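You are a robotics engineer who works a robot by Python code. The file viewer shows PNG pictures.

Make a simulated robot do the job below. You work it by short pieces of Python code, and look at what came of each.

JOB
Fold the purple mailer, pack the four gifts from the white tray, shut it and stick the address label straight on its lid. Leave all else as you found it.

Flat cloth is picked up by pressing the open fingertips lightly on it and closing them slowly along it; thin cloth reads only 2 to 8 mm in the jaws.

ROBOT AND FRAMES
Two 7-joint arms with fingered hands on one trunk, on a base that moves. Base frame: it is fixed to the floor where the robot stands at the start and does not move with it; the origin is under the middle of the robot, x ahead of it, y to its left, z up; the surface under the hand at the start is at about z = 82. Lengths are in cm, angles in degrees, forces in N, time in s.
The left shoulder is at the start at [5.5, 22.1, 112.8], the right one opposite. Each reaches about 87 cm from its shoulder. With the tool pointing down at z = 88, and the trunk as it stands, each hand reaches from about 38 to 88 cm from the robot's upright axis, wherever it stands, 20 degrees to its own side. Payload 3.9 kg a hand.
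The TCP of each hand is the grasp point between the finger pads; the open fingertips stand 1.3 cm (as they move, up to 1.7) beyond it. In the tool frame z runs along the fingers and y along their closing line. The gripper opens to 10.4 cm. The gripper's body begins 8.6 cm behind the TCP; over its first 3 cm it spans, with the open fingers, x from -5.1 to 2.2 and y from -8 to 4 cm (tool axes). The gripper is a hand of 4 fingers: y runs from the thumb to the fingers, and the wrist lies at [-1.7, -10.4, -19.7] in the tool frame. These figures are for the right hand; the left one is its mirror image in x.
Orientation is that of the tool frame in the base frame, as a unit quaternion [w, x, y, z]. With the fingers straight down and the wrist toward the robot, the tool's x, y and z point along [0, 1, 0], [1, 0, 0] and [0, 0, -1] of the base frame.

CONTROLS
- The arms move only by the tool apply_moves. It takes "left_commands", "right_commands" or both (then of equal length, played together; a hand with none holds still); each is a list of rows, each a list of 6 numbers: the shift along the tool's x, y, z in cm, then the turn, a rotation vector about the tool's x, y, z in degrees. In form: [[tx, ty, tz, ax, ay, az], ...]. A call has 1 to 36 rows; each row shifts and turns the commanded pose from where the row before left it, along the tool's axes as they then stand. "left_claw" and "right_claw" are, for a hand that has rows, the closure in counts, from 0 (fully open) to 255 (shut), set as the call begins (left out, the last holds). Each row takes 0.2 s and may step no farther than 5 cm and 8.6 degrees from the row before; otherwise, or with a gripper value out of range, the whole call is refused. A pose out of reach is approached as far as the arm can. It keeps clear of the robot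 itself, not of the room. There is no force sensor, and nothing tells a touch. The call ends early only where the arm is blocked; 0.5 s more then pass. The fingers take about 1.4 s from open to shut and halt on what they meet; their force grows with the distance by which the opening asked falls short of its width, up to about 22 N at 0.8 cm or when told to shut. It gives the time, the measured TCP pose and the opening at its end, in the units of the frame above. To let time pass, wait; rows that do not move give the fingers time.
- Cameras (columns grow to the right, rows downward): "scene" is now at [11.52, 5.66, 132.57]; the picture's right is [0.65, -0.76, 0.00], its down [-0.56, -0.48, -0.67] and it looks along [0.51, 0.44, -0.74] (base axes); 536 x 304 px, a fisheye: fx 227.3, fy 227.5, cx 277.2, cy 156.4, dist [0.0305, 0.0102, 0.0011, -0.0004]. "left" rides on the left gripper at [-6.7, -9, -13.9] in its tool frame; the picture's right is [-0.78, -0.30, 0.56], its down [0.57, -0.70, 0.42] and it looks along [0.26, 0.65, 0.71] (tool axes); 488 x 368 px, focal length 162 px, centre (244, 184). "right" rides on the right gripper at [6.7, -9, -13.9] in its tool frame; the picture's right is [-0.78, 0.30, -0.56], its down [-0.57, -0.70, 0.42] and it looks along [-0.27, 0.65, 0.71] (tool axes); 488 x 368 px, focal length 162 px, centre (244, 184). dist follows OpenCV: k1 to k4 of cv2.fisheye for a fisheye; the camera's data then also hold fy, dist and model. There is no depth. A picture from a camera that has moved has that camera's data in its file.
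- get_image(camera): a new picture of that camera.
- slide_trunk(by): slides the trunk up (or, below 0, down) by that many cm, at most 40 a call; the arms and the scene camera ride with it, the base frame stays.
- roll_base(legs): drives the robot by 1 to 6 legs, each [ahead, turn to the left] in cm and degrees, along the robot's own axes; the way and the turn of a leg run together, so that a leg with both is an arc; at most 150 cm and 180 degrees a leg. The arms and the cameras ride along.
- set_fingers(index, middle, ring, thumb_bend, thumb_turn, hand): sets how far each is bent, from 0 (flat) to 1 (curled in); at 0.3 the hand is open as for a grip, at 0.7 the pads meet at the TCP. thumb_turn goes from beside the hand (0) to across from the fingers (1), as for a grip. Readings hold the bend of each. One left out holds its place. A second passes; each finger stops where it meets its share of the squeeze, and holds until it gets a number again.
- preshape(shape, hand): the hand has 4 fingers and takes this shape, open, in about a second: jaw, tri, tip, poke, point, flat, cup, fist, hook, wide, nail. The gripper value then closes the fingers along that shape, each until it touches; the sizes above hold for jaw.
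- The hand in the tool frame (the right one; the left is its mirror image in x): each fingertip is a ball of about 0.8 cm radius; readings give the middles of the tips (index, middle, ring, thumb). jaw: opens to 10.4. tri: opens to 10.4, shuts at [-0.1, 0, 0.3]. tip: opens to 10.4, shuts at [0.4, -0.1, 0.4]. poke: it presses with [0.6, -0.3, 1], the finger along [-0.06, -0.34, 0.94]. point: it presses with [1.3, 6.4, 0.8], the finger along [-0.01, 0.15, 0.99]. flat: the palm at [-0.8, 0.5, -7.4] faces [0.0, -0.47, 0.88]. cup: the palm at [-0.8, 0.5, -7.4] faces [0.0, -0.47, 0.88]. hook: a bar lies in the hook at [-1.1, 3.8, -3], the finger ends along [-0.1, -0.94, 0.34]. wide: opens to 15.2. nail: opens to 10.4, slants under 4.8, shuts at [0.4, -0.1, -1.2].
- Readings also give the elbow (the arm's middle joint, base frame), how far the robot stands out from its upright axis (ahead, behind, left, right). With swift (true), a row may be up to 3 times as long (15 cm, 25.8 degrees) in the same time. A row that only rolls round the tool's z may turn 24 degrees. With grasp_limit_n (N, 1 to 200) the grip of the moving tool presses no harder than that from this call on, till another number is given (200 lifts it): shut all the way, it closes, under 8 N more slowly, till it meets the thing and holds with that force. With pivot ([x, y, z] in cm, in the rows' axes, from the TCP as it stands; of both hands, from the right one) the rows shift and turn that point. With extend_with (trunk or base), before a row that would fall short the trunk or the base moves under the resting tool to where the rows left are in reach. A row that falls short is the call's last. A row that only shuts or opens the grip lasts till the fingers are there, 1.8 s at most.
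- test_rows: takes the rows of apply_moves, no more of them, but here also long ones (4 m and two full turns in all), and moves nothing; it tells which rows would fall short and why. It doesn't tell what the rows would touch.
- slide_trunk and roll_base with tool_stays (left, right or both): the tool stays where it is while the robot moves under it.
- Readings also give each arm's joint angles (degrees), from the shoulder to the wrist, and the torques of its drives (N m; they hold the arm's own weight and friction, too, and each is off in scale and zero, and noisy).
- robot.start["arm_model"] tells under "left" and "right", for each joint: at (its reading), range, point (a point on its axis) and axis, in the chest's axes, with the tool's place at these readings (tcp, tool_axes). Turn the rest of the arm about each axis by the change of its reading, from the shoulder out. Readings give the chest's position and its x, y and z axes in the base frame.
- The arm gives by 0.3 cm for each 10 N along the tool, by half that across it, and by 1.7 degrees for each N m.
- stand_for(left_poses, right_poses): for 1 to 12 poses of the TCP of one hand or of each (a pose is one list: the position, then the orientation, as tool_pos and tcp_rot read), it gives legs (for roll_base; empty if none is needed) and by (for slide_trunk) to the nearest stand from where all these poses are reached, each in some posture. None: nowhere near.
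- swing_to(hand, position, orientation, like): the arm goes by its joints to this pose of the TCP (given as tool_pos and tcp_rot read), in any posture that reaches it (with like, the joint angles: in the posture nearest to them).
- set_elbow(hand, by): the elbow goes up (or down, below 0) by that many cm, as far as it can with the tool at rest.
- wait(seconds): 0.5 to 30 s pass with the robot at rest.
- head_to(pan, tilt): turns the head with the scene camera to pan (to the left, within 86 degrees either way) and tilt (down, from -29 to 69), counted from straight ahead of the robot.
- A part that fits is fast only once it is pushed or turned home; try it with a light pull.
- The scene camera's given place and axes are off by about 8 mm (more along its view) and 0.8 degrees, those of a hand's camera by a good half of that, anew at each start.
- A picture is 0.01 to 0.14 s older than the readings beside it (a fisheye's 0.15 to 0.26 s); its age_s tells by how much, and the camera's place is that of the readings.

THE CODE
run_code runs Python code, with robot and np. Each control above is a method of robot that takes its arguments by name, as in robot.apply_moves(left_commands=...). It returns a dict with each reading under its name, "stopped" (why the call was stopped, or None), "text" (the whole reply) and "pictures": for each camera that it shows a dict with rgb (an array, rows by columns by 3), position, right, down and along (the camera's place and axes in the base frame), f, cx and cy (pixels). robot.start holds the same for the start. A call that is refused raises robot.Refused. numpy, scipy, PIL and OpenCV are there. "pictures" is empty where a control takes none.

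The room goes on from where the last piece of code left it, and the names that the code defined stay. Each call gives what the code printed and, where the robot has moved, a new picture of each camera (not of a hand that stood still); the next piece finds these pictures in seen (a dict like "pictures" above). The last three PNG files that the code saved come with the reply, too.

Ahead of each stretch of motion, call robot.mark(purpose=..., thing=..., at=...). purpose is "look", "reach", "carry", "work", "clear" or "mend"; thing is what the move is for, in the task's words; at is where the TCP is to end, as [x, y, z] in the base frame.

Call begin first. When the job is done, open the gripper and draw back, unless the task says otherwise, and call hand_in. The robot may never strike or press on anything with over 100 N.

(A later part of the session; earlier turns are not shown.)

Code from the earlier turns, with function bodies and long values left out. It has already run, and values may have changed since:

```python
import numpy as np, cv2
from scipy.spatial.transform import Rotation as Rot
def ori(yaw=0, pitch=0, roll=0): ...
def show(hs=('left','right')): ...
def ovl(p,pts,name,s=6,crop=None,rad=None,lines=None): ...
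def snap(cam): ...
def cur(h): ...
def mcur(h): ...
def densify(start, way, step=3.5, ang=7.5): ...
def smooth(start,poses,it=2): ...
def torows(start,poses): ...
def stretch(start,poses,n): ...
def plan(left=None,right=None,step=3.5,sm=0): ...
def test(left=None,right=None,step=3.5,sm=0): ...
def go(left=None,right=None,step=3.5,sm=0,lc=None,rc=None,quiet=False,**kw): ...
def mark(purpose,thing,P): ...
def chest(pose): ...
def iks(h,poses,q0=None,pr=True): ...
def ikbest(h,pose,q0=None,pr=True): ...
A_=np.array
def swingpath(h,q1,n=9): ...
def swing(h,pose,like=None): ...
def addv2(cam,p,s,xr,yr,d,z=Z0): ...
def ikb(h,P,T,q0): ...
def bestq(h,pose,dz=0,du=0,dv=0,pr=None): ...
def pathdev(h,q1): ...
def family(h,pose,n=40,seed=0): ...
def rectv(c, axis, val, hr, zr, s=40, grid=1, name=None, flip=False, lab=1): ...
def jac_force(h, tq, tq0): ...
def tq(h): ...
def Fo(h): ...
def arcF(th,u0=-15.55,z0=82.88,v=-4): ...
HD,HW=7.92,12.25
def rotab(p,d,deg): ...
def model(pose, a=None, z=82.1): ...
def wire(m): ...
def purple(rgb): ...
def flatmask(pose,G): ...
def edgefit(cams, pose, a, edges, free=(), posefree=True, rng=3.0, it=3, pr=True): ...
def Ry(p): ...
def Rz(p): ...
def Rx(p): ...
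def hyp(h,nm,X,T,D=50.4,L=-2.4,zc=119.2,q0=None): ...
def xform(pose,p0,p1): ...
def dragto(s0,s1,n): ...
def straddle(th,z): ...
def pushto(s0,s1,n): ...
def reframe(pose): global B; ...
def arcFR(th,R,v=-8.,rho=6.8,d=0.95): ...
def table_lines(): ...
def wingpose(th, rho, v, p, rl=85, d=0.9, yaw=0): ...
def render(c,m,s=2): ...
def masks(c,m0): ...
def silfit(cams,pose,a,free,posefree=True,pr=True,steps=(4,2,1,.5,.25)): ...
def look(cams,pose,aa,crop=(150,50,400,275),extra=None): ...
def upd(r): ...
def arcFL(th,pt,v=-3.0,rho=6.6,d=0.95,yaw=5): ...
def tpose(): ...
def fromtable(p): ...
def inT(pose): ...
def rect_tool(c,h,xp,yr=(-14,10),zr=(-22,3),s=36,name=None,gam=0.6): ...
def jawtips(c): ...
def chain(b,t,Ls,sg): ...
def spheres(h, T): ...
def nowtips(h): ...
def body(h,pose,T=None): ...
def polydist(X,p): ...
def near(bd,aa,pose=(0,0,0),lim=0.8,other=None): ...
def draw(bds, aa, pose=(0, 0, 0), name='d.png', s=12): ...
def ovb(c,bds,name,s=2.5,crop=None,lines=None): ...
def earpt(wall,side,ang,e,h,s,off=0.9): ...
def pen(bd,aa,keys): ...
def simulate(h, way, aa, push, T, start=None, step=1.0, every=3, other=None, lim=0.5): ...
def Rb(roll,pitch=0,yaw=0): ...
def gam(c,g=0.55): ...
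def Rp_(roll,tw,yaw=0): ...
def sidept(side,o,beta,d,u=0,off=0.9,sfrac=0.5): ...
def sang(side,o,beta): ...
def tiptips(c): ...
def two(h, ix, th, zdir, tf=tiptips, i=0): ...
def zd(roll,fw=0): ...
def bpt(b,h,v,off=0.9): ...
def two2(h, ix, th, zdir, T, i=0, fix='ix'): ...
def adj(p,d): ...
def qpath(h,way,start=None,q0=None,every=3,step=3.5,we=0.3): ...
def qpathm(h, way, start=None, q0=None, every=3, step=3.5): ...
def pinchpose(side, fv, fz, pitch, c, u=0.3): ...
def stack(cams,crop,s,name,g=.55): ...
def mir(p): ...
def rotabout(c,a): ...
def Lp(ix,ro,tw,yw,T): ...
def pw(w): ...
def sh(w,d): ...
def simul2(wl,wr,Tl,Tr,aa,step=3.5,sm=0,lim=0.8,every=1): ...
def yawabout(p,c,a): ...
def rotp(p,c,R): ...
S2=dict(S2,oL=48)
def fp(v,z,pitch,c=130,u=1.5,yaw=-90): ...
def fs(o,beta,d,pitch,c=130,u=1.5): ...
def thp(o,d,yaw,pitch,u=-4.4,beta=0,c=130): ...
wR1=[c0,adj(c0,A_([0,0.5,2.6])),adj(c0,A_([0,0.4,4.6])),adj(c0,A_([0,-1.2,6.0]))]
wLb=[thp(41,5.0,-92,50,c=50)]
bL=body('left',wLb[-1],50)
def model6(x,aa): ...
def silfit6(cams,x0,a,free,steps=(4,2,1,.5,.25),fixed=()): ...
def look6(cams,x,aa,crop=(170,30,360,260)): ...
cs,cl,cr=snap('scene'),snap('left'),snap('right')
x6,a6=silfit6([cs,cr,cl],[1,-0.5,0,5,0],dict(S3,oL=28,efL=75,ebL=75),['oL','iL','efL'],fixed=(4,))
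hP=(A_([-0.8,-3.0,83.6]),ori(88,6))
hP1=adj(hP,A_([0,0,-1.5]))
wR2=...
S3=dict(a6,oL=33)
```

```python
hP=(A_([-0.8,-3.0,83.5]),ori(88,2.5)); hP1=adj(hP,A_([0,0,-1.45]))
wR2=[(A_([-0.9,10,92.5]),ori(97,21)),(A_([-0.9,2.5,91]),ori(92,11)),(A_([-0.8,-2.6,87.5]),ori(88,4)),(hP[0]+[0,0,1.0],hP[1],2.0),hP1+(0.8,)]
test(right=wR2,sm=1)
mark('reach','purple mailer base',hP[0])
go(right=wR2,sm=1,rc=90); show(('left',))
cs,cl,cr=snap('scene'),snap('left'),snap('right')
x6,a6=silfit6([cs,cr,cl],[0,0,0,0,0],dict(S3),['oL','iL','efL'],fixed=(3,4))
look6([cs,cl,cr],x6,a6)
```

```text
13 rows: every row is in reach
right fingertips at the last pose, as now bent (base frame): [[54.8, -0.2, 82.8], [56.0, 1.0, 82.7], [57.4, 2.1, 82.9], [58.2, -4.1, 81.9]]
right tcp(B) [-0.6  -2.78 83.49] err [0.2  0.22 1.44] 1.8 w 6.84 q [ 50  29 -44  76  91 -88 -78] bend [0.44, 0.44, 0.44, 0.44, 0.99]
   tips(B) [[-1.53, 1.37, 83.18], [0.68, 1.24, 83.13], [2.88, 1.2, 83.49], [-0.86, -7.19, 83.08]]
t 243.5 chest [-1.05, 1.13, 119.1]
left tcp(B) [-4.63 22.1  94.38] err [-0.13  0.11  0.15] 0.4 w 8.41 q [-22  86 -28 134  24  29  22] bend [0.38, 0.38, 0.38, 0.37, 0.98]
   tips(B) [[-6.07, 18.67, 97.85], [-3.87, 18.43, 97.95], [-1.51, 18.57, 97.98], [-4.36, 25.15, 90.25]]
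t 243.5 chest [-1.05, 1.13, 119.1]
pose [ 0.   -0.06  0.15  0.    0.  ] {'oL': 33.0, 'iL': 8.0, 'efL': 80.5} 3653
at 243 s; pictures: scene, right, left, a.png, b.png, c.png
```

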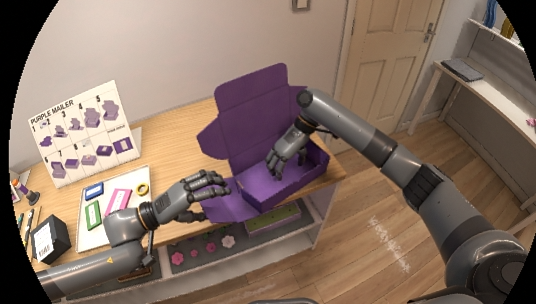

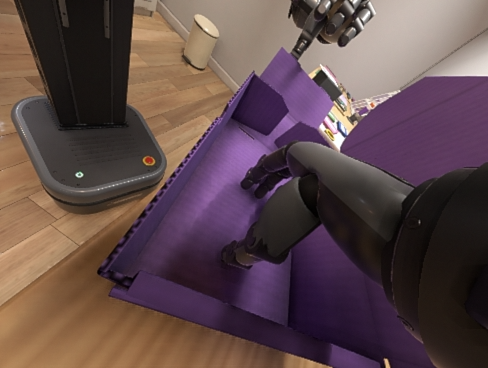

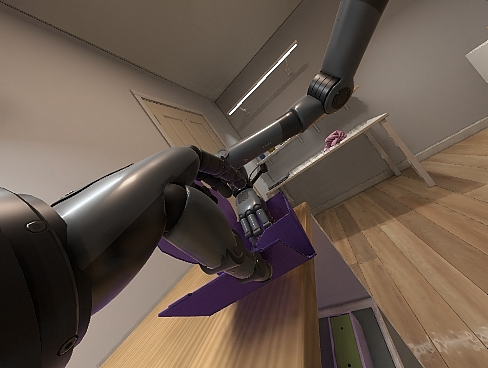

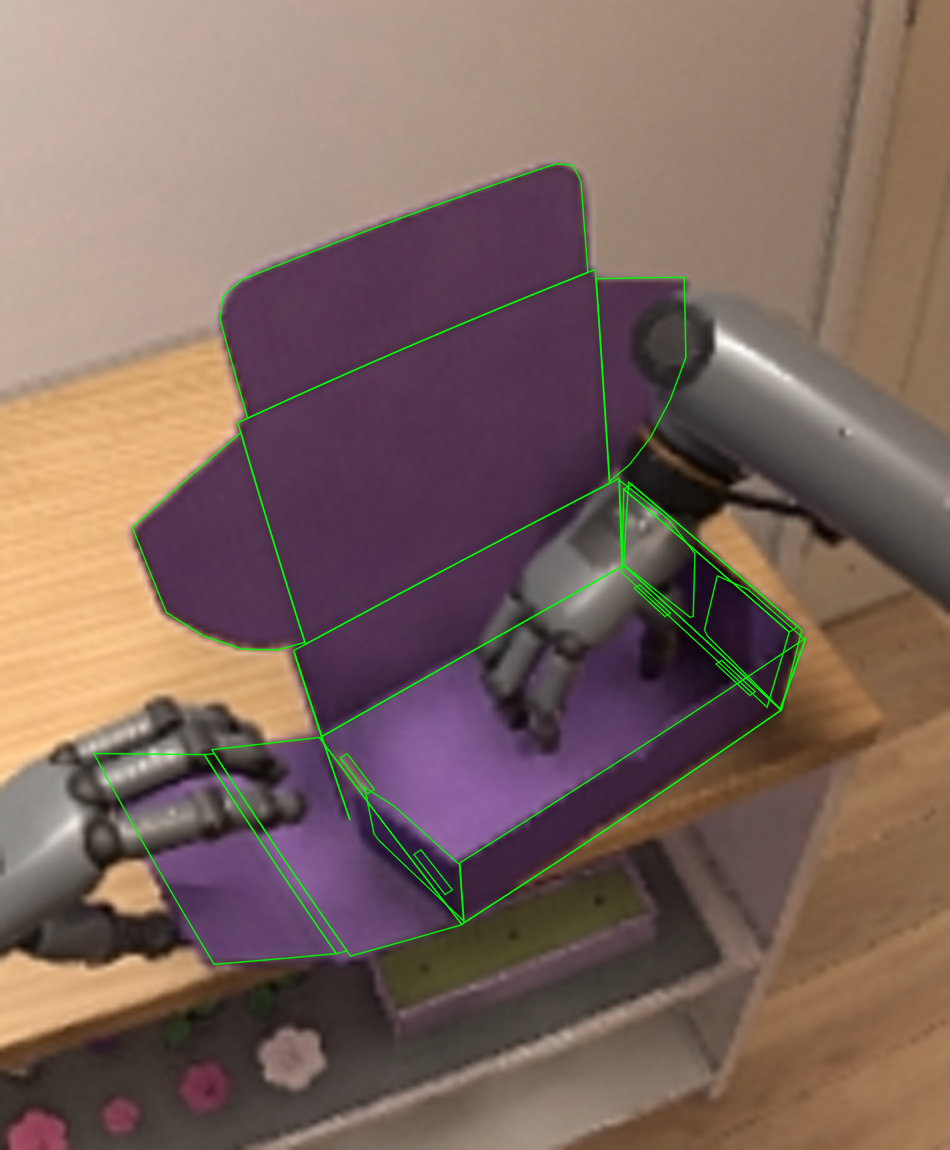

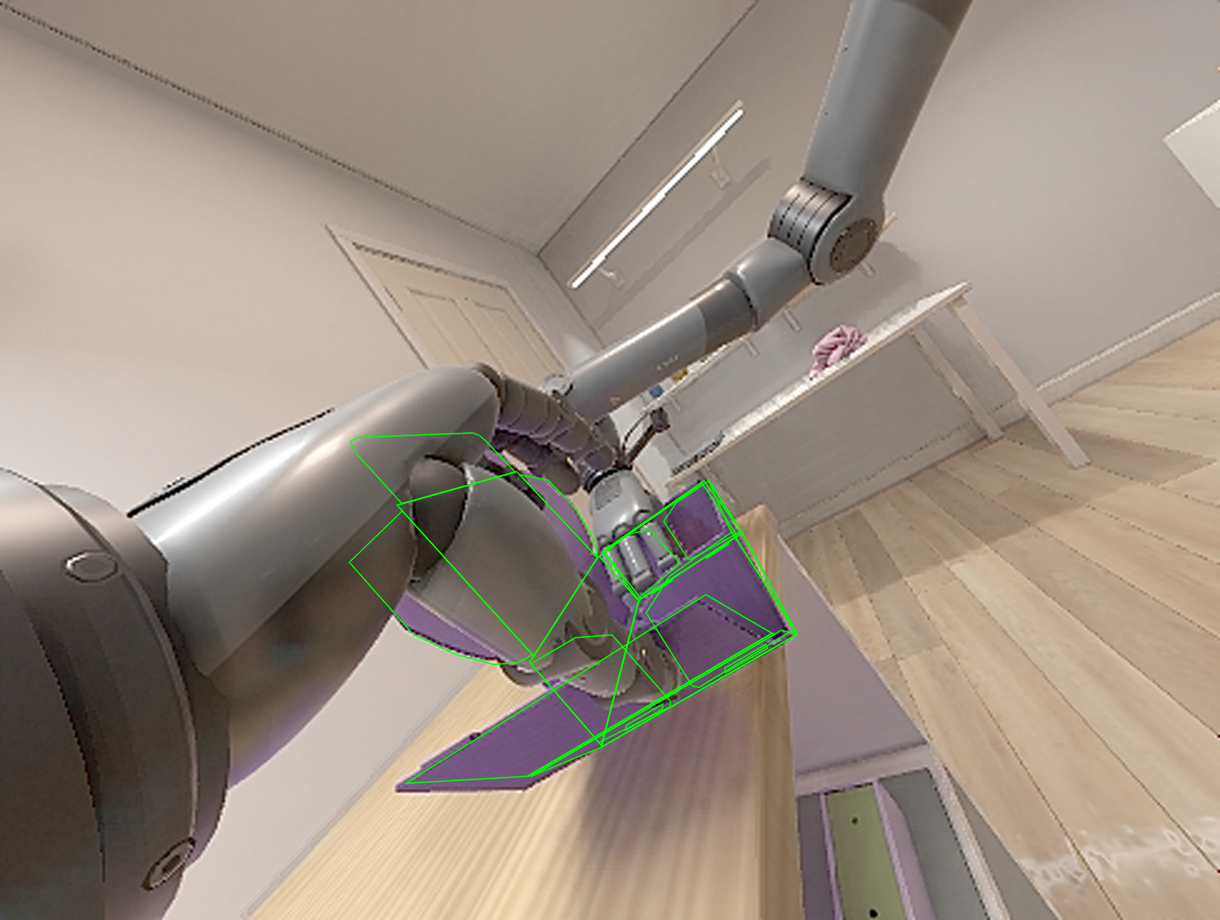

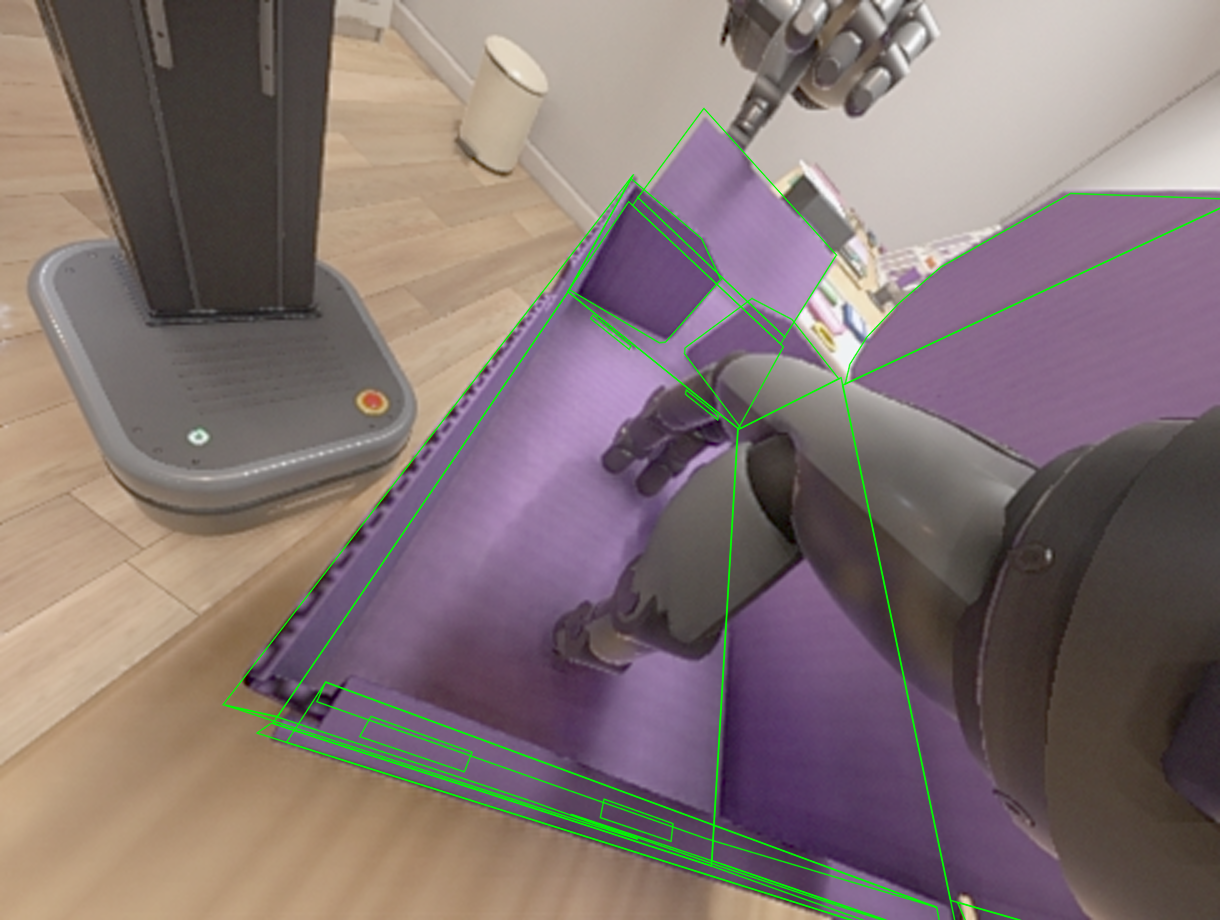

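```python
seq=((38,9,6.0,50,-4.2),(50,9,5.4,49,-3.6),(65,10,5.2,46,-2.6),(80,11,5.2,43,-1.6),(90,18,5.2,41,-1),(90,42,5.2,39,-0.5),(90,66,5.2,37,-0.5))
wLp=[thp(o,d,-93,pt,u,b,50) for o,b,d,pt,u in seq]
bRp=body('right',mcur('right'))
for p,s in zip(wLp,seq): print(s[:2],p[0].round(1),near(body('left',p,50),dict(a6,**sang(1,s[0],s[1])),other=bRp,lim=1.5))
qpathm('left',wLp); test(left=wLp,step=2,sm=1)
mark('work','purple mailer left side wall',wLp[-1][0])
go(left=wLp,step=2.0,sm=1); show(('right',))
cs,cl,cr=snap('scene'),snap('left'),snap('right')
a6=dict(a6,efL=90,ebL=90,**sang(1,90,66))
look6([cs,cl,cr],[0,0,0,0,0],a6)
```

```text
(38, 9) [-4.4 20.6 95.1] {'iL': (0.0, 'th3')}
(50, 9) [-3.8 18.1 96.7] {'iL': (-0.0, 'th3')}
(65, 10) [-2.8 14.7 98.4] {'iL': (0.0, 'th3')}
(80, 11) [-1.8 10.9 99.3] {'iL': (0.0, 'th3')}
(90, 18) [-1.2  7.7 99.3] {'iL': (0.0, 'th3')}
(90, 42) [-0.7  5.4 98.3] {'iL': (-0.0, 'th3')}
(90, 66) [-0.7  3.6 96.6] {'iL': (-0.0, 'th3')}
   0 [-19  83 -29 135  25  25  22] 0.0
   3 [  1  80 -37 136  25  11  30] 0.0
   6 [ 26  73 -53 131  29  -2  34] 0.0
   8 [ 36  65 -61 124  30  -8  32] 0.0
13 rows: every row is in reach
left fingertips at the last pose, as now bent (base frame): [[52.4, 1.5, 99.3], [54.3, 2.7, 99.3], [56.0, 4.2, 99.5], [48.8, 8.8, 93.4]]
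left tcp(B) [-0.78  3.58 96.86] err [-0.08 -0.    0.27] 0.4 w 8.5 q [ 37  66 -61 125  30  -8  33] bend [0.38, 0.38, 0.38, 0.37, 0.99]
   tips(B) [[-2.19, -0.57, 99.45], [0.02, -0.79, 99.51], [2.38, -0.62, 99.61], [-0.46, 7.48, 93.64]]
t 246.6 chest [-1.04, 1.11, 119.08]
right tcp(B) [-0.6  -2.82 83.49] err [0.2  0.18 1.44] 1.8 w 6.65 q [ 50  29 -44  76  91 -88 -78] bend [0.45, 0.45, 0.44, 0.45, 0.99]
   tips(B) [[-1.34, 1.16, 83.07], [0.69, 1.2, 83.13], [2.89, 1.16, 83.49], [-0.85, -7.23, 83.08]]
t 246.6 chest [-1.04, 1.11, 119.08]
at 247 s; pictures: scene, left, a.png, b.png, c.png
```

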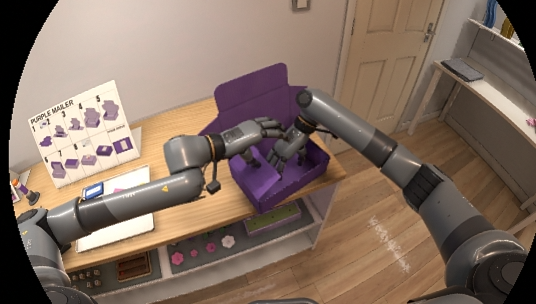

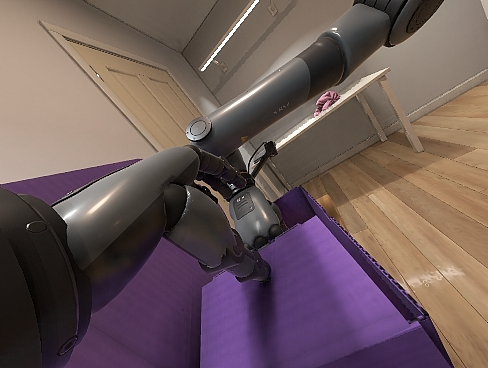

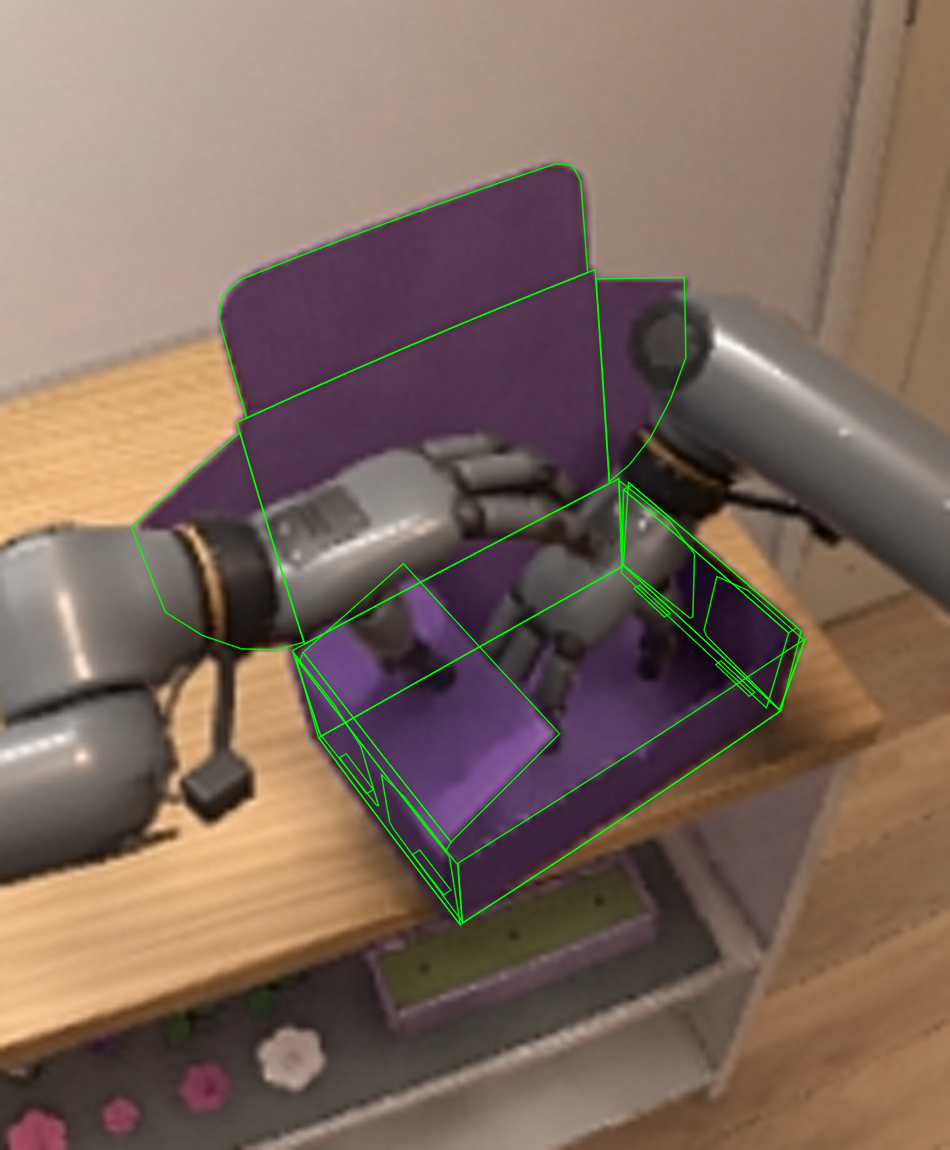

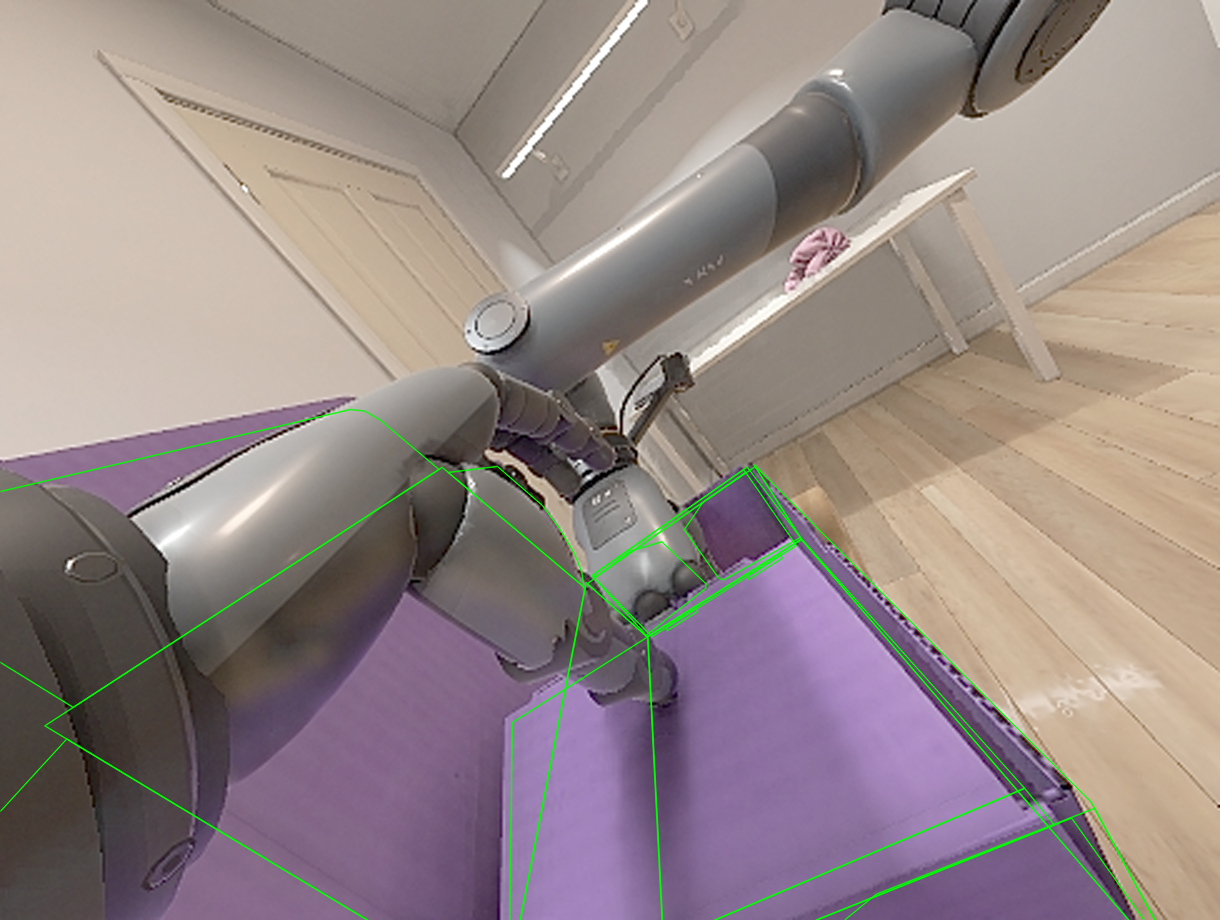

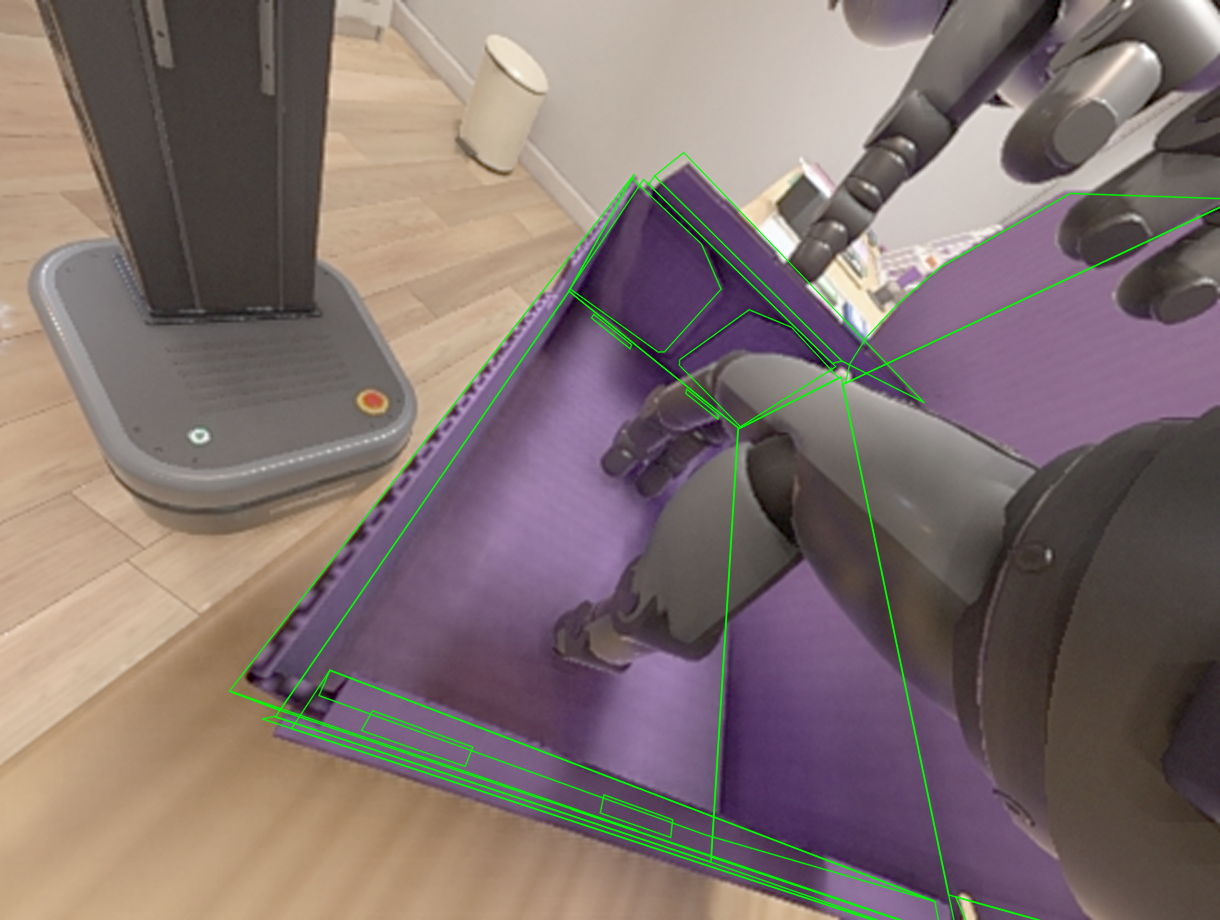

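```python
wLo=[fp(6,100.4,33,95,1.0),fp(15.5,99.9,28,95,2.0)]
qpathm('left',wLo); test(left=wLo,sm=1)
mark('reach','purple mailer left inner wall',wLo[-1][0])
go(left=wLo,sm=1,lc=95)
cs,cl,cr=snap('scene'),snap('left'),snap('right')
x6,a6=silfit6([cs,cr,cl],[0,0,0,0,0],dict(a6,efL=85,ebL=85,**sang(1,60,44)),['oL','iL'],fixed=(0,1,2,3,4))
look6([cs,cl,cr],x6,a6); print(model((0,0,0),a6)['iL'].round(1))
```

```text
0 [ 34  72 -59 129  30  -9  35] 0.0
   3 [ 30  96 -58 139  33   2  39] 0.0
   4 [ 30 104 -60 140  32   8  41] 0.01
5 rows: every row is in reach
left fingertips at the last pose, as now bent (base frame): [[44.6, 14.7, 100.5], [46.4, 16.0, 100.5], [48.1, 17.6, 100.7], [40.1, 22.5, 95.9]]
left tcp(B) [ 0.78 19.18 98.59] err [-0.12 -0.1   0.24] 0.2 w 6.56 q [ 33 105 -63 141  35   7  39] bend [0.45, 0.45, 0.45, 0.44, 0.99]
   tips(B) [[-0.28, 15.48, 100.09], [1.84, 15.4, 100.25], [4.06, 15.68, 100.48], [0.73, 22.65, 96.41]]
t 248.3 chest [-0.98, 1.09, 119.03]
pose [0. 0. 0. 0. 0.] {'oL': 36.0, 'iL': 7.0} 3839
[[-7.6 19.  87.3]
 [-7.3 22.2 94.2]
 [ 7.3 22.2 94.2]
 [ 7.6 19.  87.3]]
at 248 s; pictures: scene, left, a.png, b.png, c.png
```

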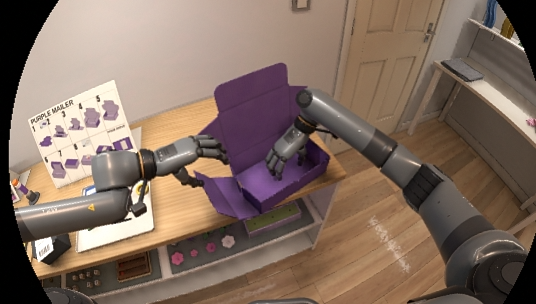

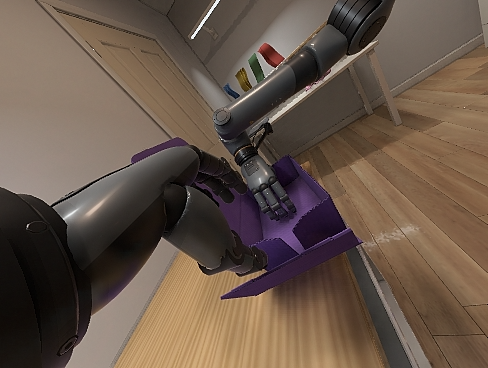

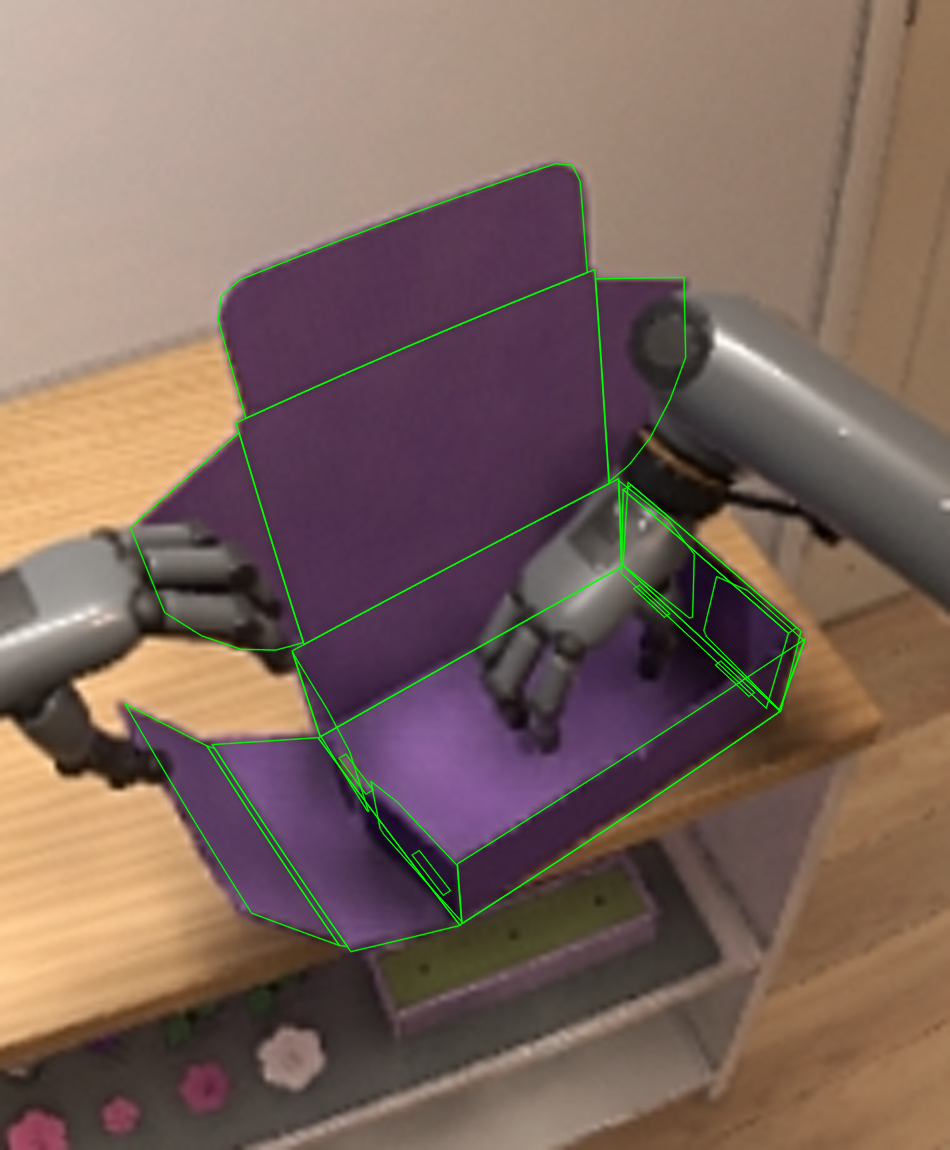

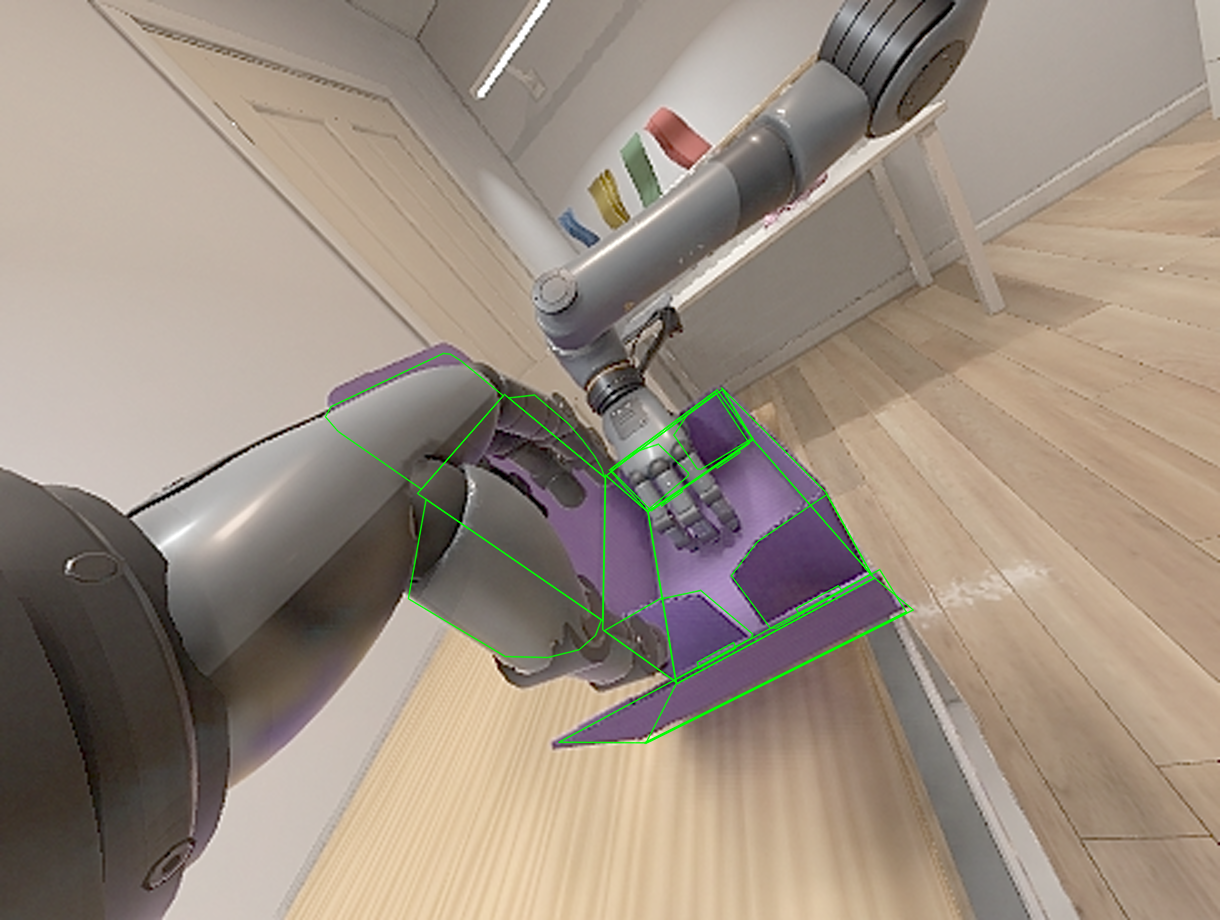

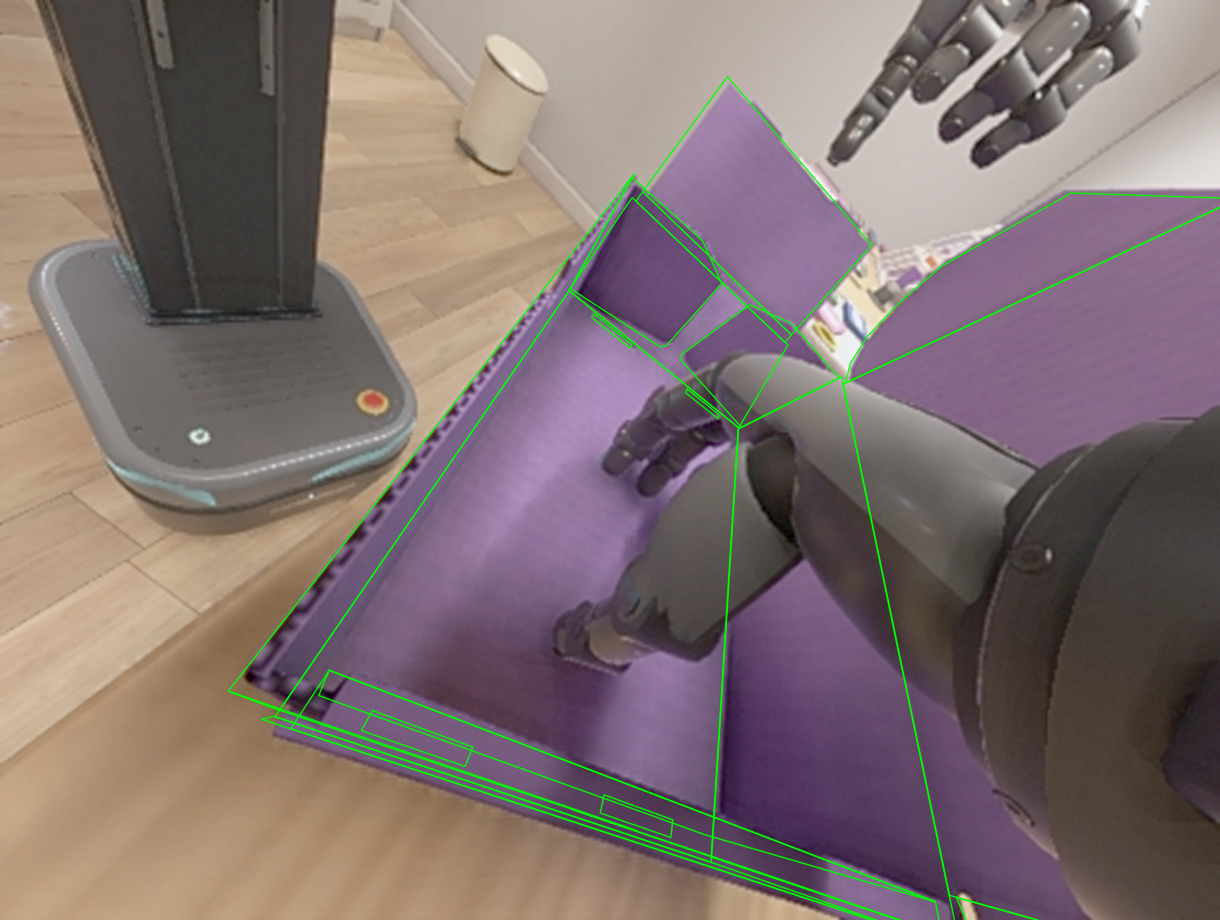

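```python
U=2.3
sw=((37,29,5.8,50),(52,31,5.6,44),(70,35,5.5,36),(88,45,5.4,28),(90,70,5.4,19),(90,90,5.2,13))
wLf=[fp(20.5,98.7,38,95,U),fp(24.9,95.4,47,95,U),fp(24.5,92.5,50,95,U)]+[fs(o,b,d,pt,95,U)+(2.2,) for o,b,d,pt in sw]
simulate('left',wLf[:4],a6,{},95,every=2,lim=0.6)
for p,s in zip(wLf[3:],sw): print(s[:2],p[0].round(1),near(body('left',p,95),dict(a6,**sang(1,s[0],s[1])),other=bRp,lim=1.2))
qpathm('left',wLf); test(left=wLf,sm=1)
```

```text
0 [ 0.9 20.1 98. ] {} {}
2 [ 1.  21.6 97.4] {} {}
4 [ 1.1 23.2 96.8] {} {}
6 [ 1.2 24.6 95.9] {} {}
8 [ 1.2 26.  94.6] {} {}
10 [ 1.2 27.3 93.3] {} {}
12 [ 1.2 27.8 91.9] {} {}
14 [ 1.2 27.6 90.4] {} {}
16 [ 1.2 26.2 89.5] {} {}
17 [ 1.2 25.1 89.4] {} {'iL': (-0.3, 'mid3')}
(37, 29) [ 1.2 25.1 89.4] {'iL': (-0.1, 'mid3')}
(52, 31) [ 1.2 22.1 91.8] {'iL': (-0.0, 'mid3')}
(70, 35) [ 1.2 17.9 93.7] {'iL': (-0.0, 'mid3')}
(88, 45) [ 1.2 13.  93.6] {'iL': (0.0, 'mid3')}
(90, 70) [ 1.2 11.1 92.3] {'iL': (-0.0, 'mid3')}
(90, 90) [ 1.2 10.6 90.8] {'ebL': (1.1, 'th3'), 'iL': (-0.0, 'mid3')}
   0 [ 29 109 -65 142  51  17  20] 0.03
   3 [ 19 106 -74 131  47  46   9] 0.0
   6 [ 19  96 -75 126  47  44   5] 0.0
   9 [ 25  98 -69 134  56  25   5] 0.0
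   12 [ 22  90 -53 137  65   3   2] 0.03
   15 [ 26  76 -49 133  57 -21  10] 0.0
   17 [ 34  69 -54 129  57 -35  12] 0.0
18 rows: every row is in reach
left fingertips at the last pose, as now bent (base frame): [[49.8, 8.5, 91.4], [51.5, 9.7, 91.5], [53.2, 11.2, 91.8], [45.8, 15.4, 89.8]]
at 248 s; pictures: scene
```

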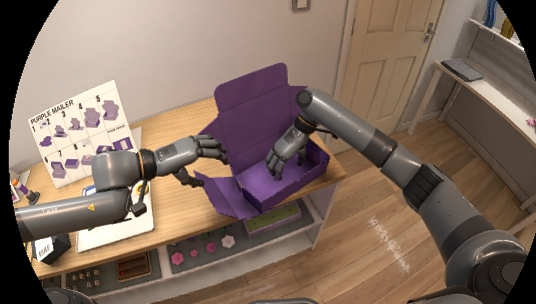

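```python
mark('work','purple mailer left inner wall',wLf[-1][0])
go(left=wLf,sm=1); show(('right',))
cs,cl,cr=snap('scene'),snap('left'),snap('right')
a6=dict(a6,efL=90,ebL=90,**sang(1,90,90))
look6([cs,cl,cr],[0,0,0,0,0],a6)
```

```text
left tcp(B) [ 0.98 10.66 91.08] err [-0.22  0.06  0.26] 0.4 w 6.62 q [ 36  70 -55 130  56 -35  13] bend [0.45, 0.45, 0.45, 0.44, 0.99]
   tips(B) [[-0.11, 6.6, 91.66], [2.07, 6.7, 91.56], [4.28, 6.79, 91.97], [1.0, 14.67, 89.83]]
t 252.4 chest [-1.02, 1.05, 119.19]
right tcp(B) [-0.59 -2.84 83.48] err [0.21 0.16 1.43] 1.8 w 6.65 q [ 50  29 -44  76  91 -88 -78] bend [0.45, 0.45, 0.44, 0.45, 0.99]
   tips(B) [[-1.33, 1.14, 83.06], [0.7, 1.18, 83.12], [2.9, 1.14, 83.48], [-0.88, -7.28, 83.27]]
t 252.4 chest [-1.02, 1.05, 119.19]
at 253 s; pictures: scene, left, a.png, b.png, c.png
```

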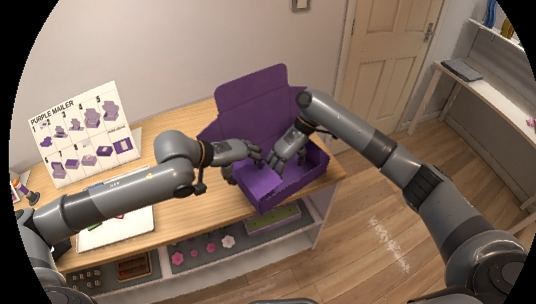

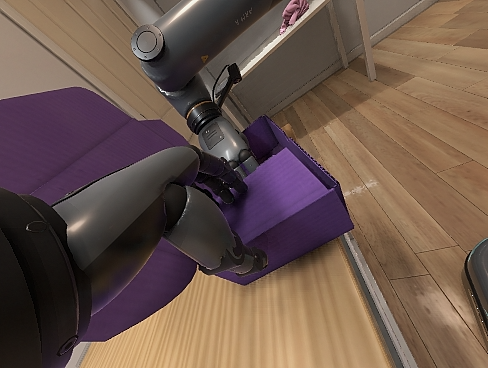

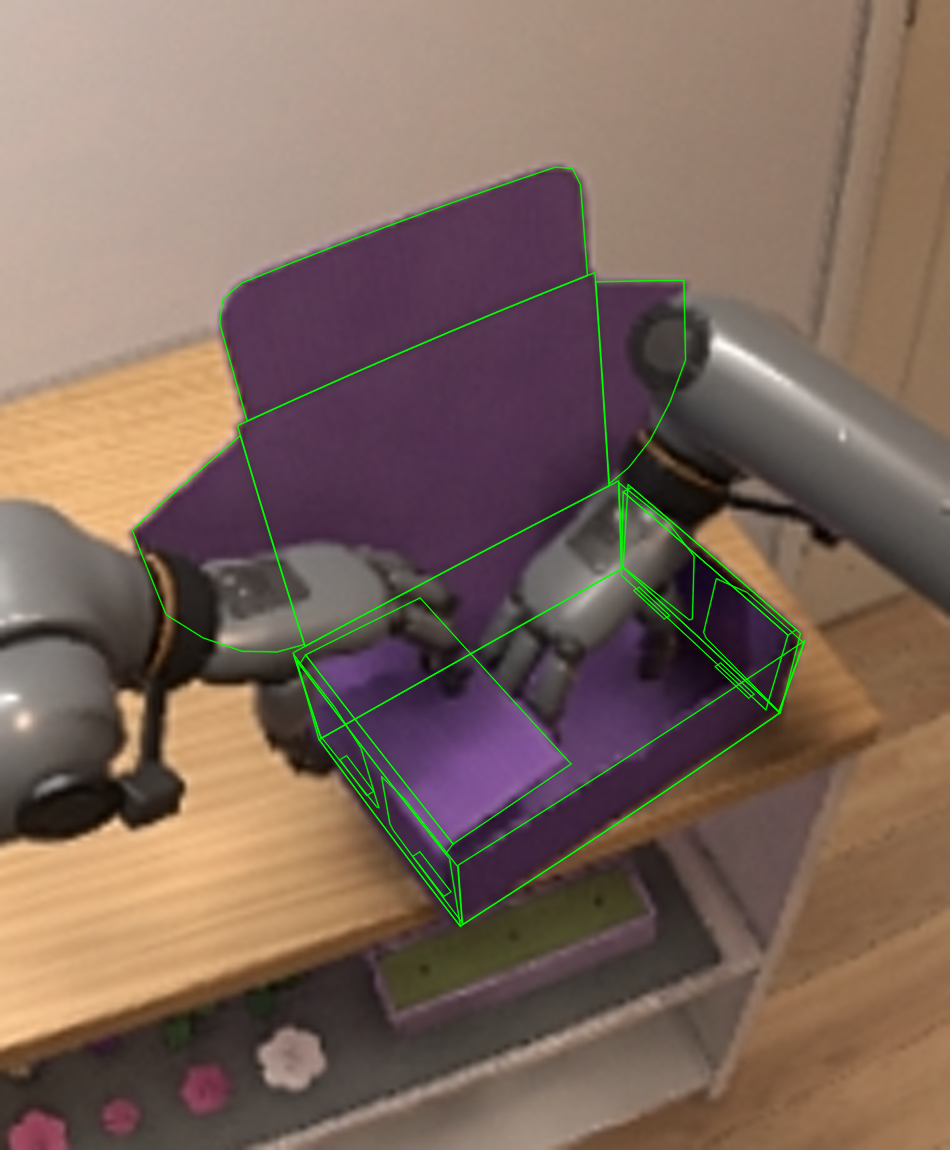

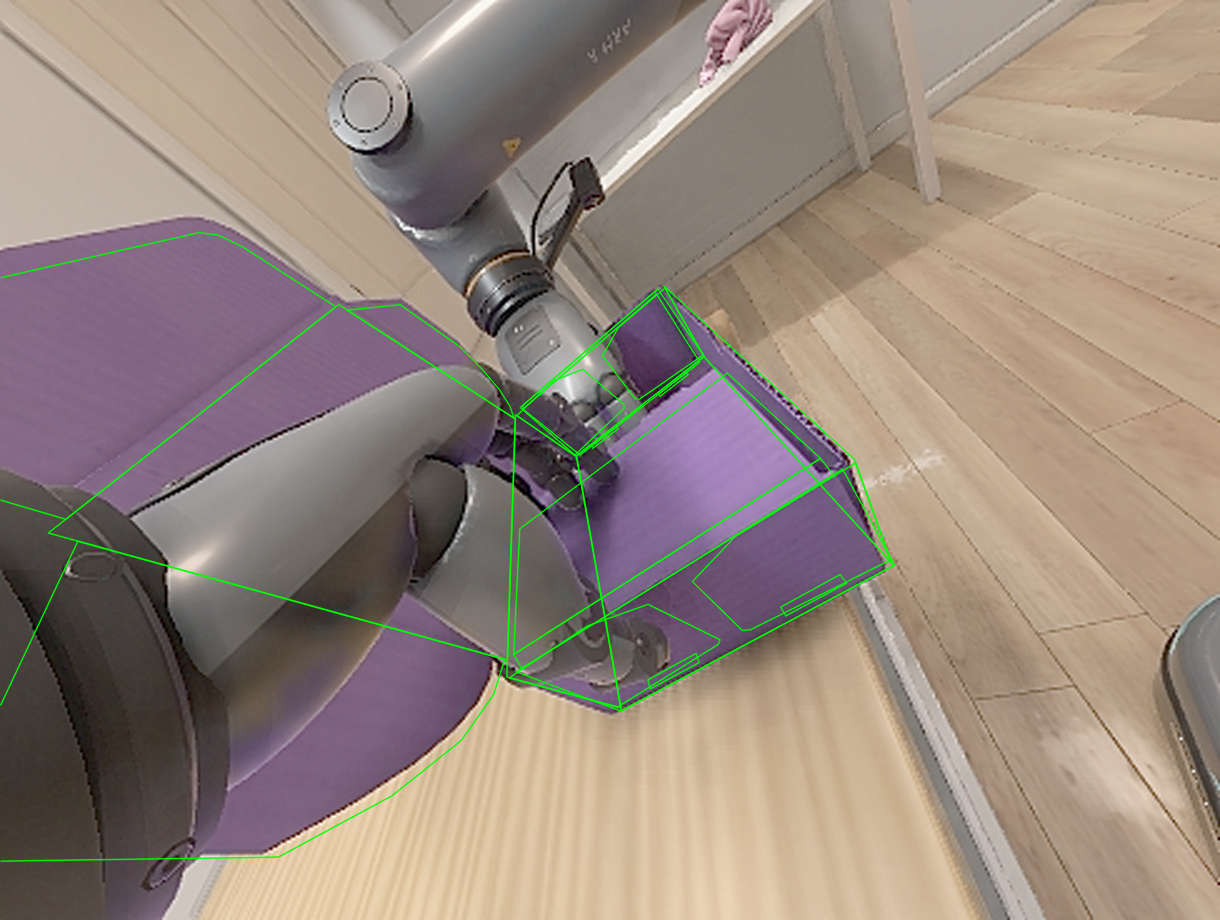

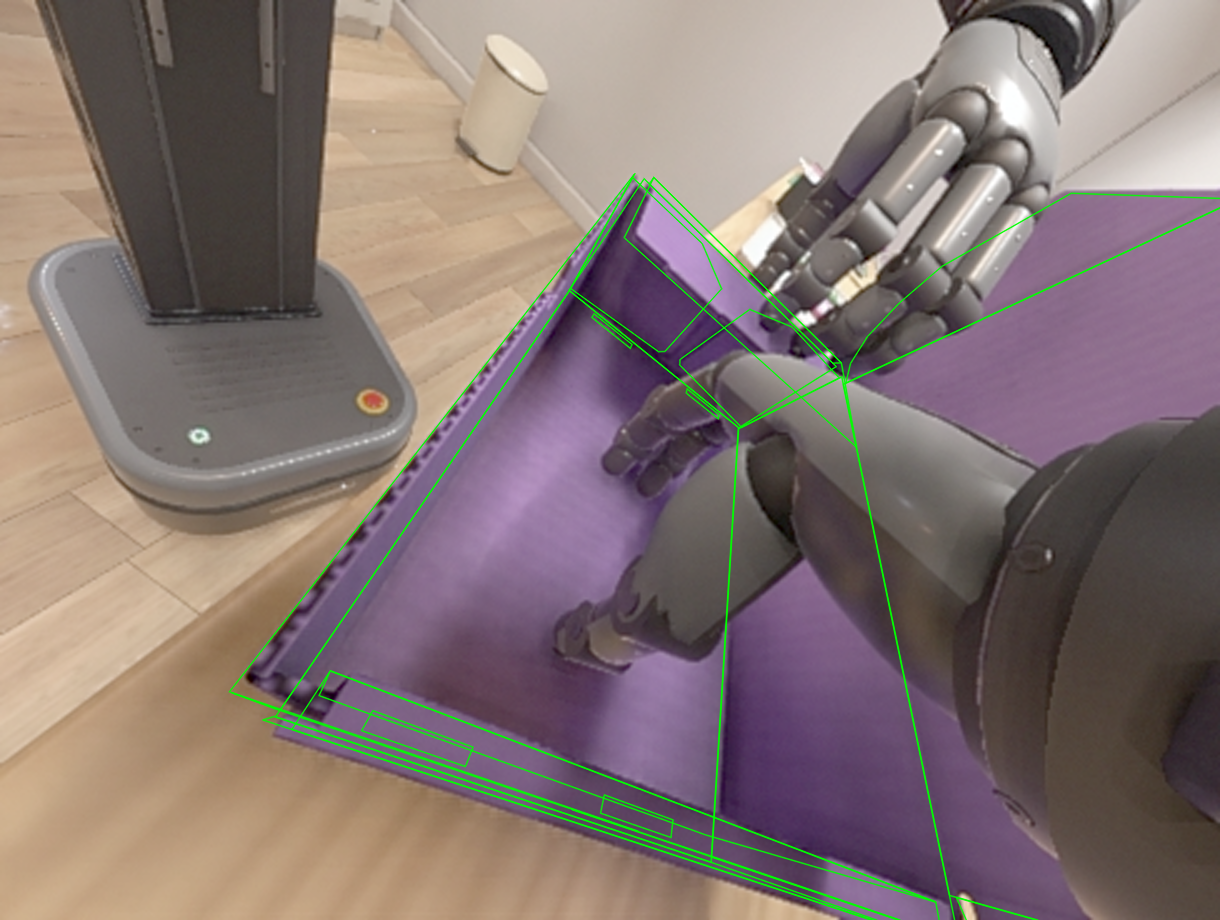

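```python
p1=pinchpose(1,7.1,90.3,11,110,U); p2=pinchpose(1,7.4,88.7,11,150,U); p3=pinchpose(1,8.1,86.4,11,176,U)
for p,c in ((p1,110),(p2,150),(p3,176)): print(p[0].round(2),(jawtips(c)*[-1,1,1]@p[1].T+p[0]).round(1).tolist())
mark('work','purple mailer left inner wall',p3[0])
go(left=[p1,p2],step=0.8,lc=150)
go(left=[p3],step=0.8,lc=176); show(('right',))
cs,cl,cr=snap('scene'),snap('left'),snap('right')
a6=dict(a6,**sang(1,90,145))
look6([cs,cl,cr],[0,0,0,0,0],a6)
```

```text
[ 1.2  10.86 89.98] [[0.2, 7.2, 90.3], [2.3, 7.1, 90.3], [4.5, 7.2, 90.7], [1.2, 14.6, 89.1]]
[ 1.2  10.36 88.53] [[0.3, 7.4, 88.7], [2.3, 7.4, 88.7], [4.4, 7.5, 89.1], [1.2, 13.3, 87.7]]
[ 1.2  10.54 86.33] [[0.3, 8.1, 86.4], [2.3, 8.1, 86.4], [4.4, 8.2, 86.8], [1.2, 12.9, 85.6]]
left tcp(B) [ 1.13 10.67 89.19] err [-0.07  0.3   0.66] 0.5 w 3.58 q [ 36  67 -57 127  55 -36  13] bend [0.61, 0.58, 0.58, 0.55, 1.0]
   tips(B) [[0.31, 8.46, 89.24], [2.32, 8.27, 89.29], [4.2, 8.39, 89.59], [1.13, 13.25, 88.5]]
t 253.8 chest [-1.22, 1.19, 119.3]
left tcp(B) [ 1.16 10.63 86.8 ] err [-0.04  0.09  0.47] 0.5 w 3.87 q [ 34  66 -59 125  52 -34  12] bend [0.57, 0.56, 0.59, 0.54, 1.0]
   tips(B) [[0.23, 8.05, 86.85], [2.29, 8.02, 86.99], [4.21, 8.34, 87.2], [1.21, 13.39, 86.11]]
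t 255.1 chest [-1.09, 1.13, 119.32]
right tcp(B) [-0.59 -2.78 83.42] err [0.21 0.22 1.37] 1.7 w 6.66 q [ 50  29 -44  76  91 -88 -78] bend [0.45, 0.45, 0.44, 0.45, 0.99]
   tips(B) [[-1.33, 1.21, 83.01], [0.7, 1.24, 83.07], [2.9, 1.2, 83.43], [-0.77, -7.2, 83.17]]
t 255.1 chest [-1.09, 1.13, 119.32]
at 256 s; pictures: scene, left, a.png, b.png, c.png
```

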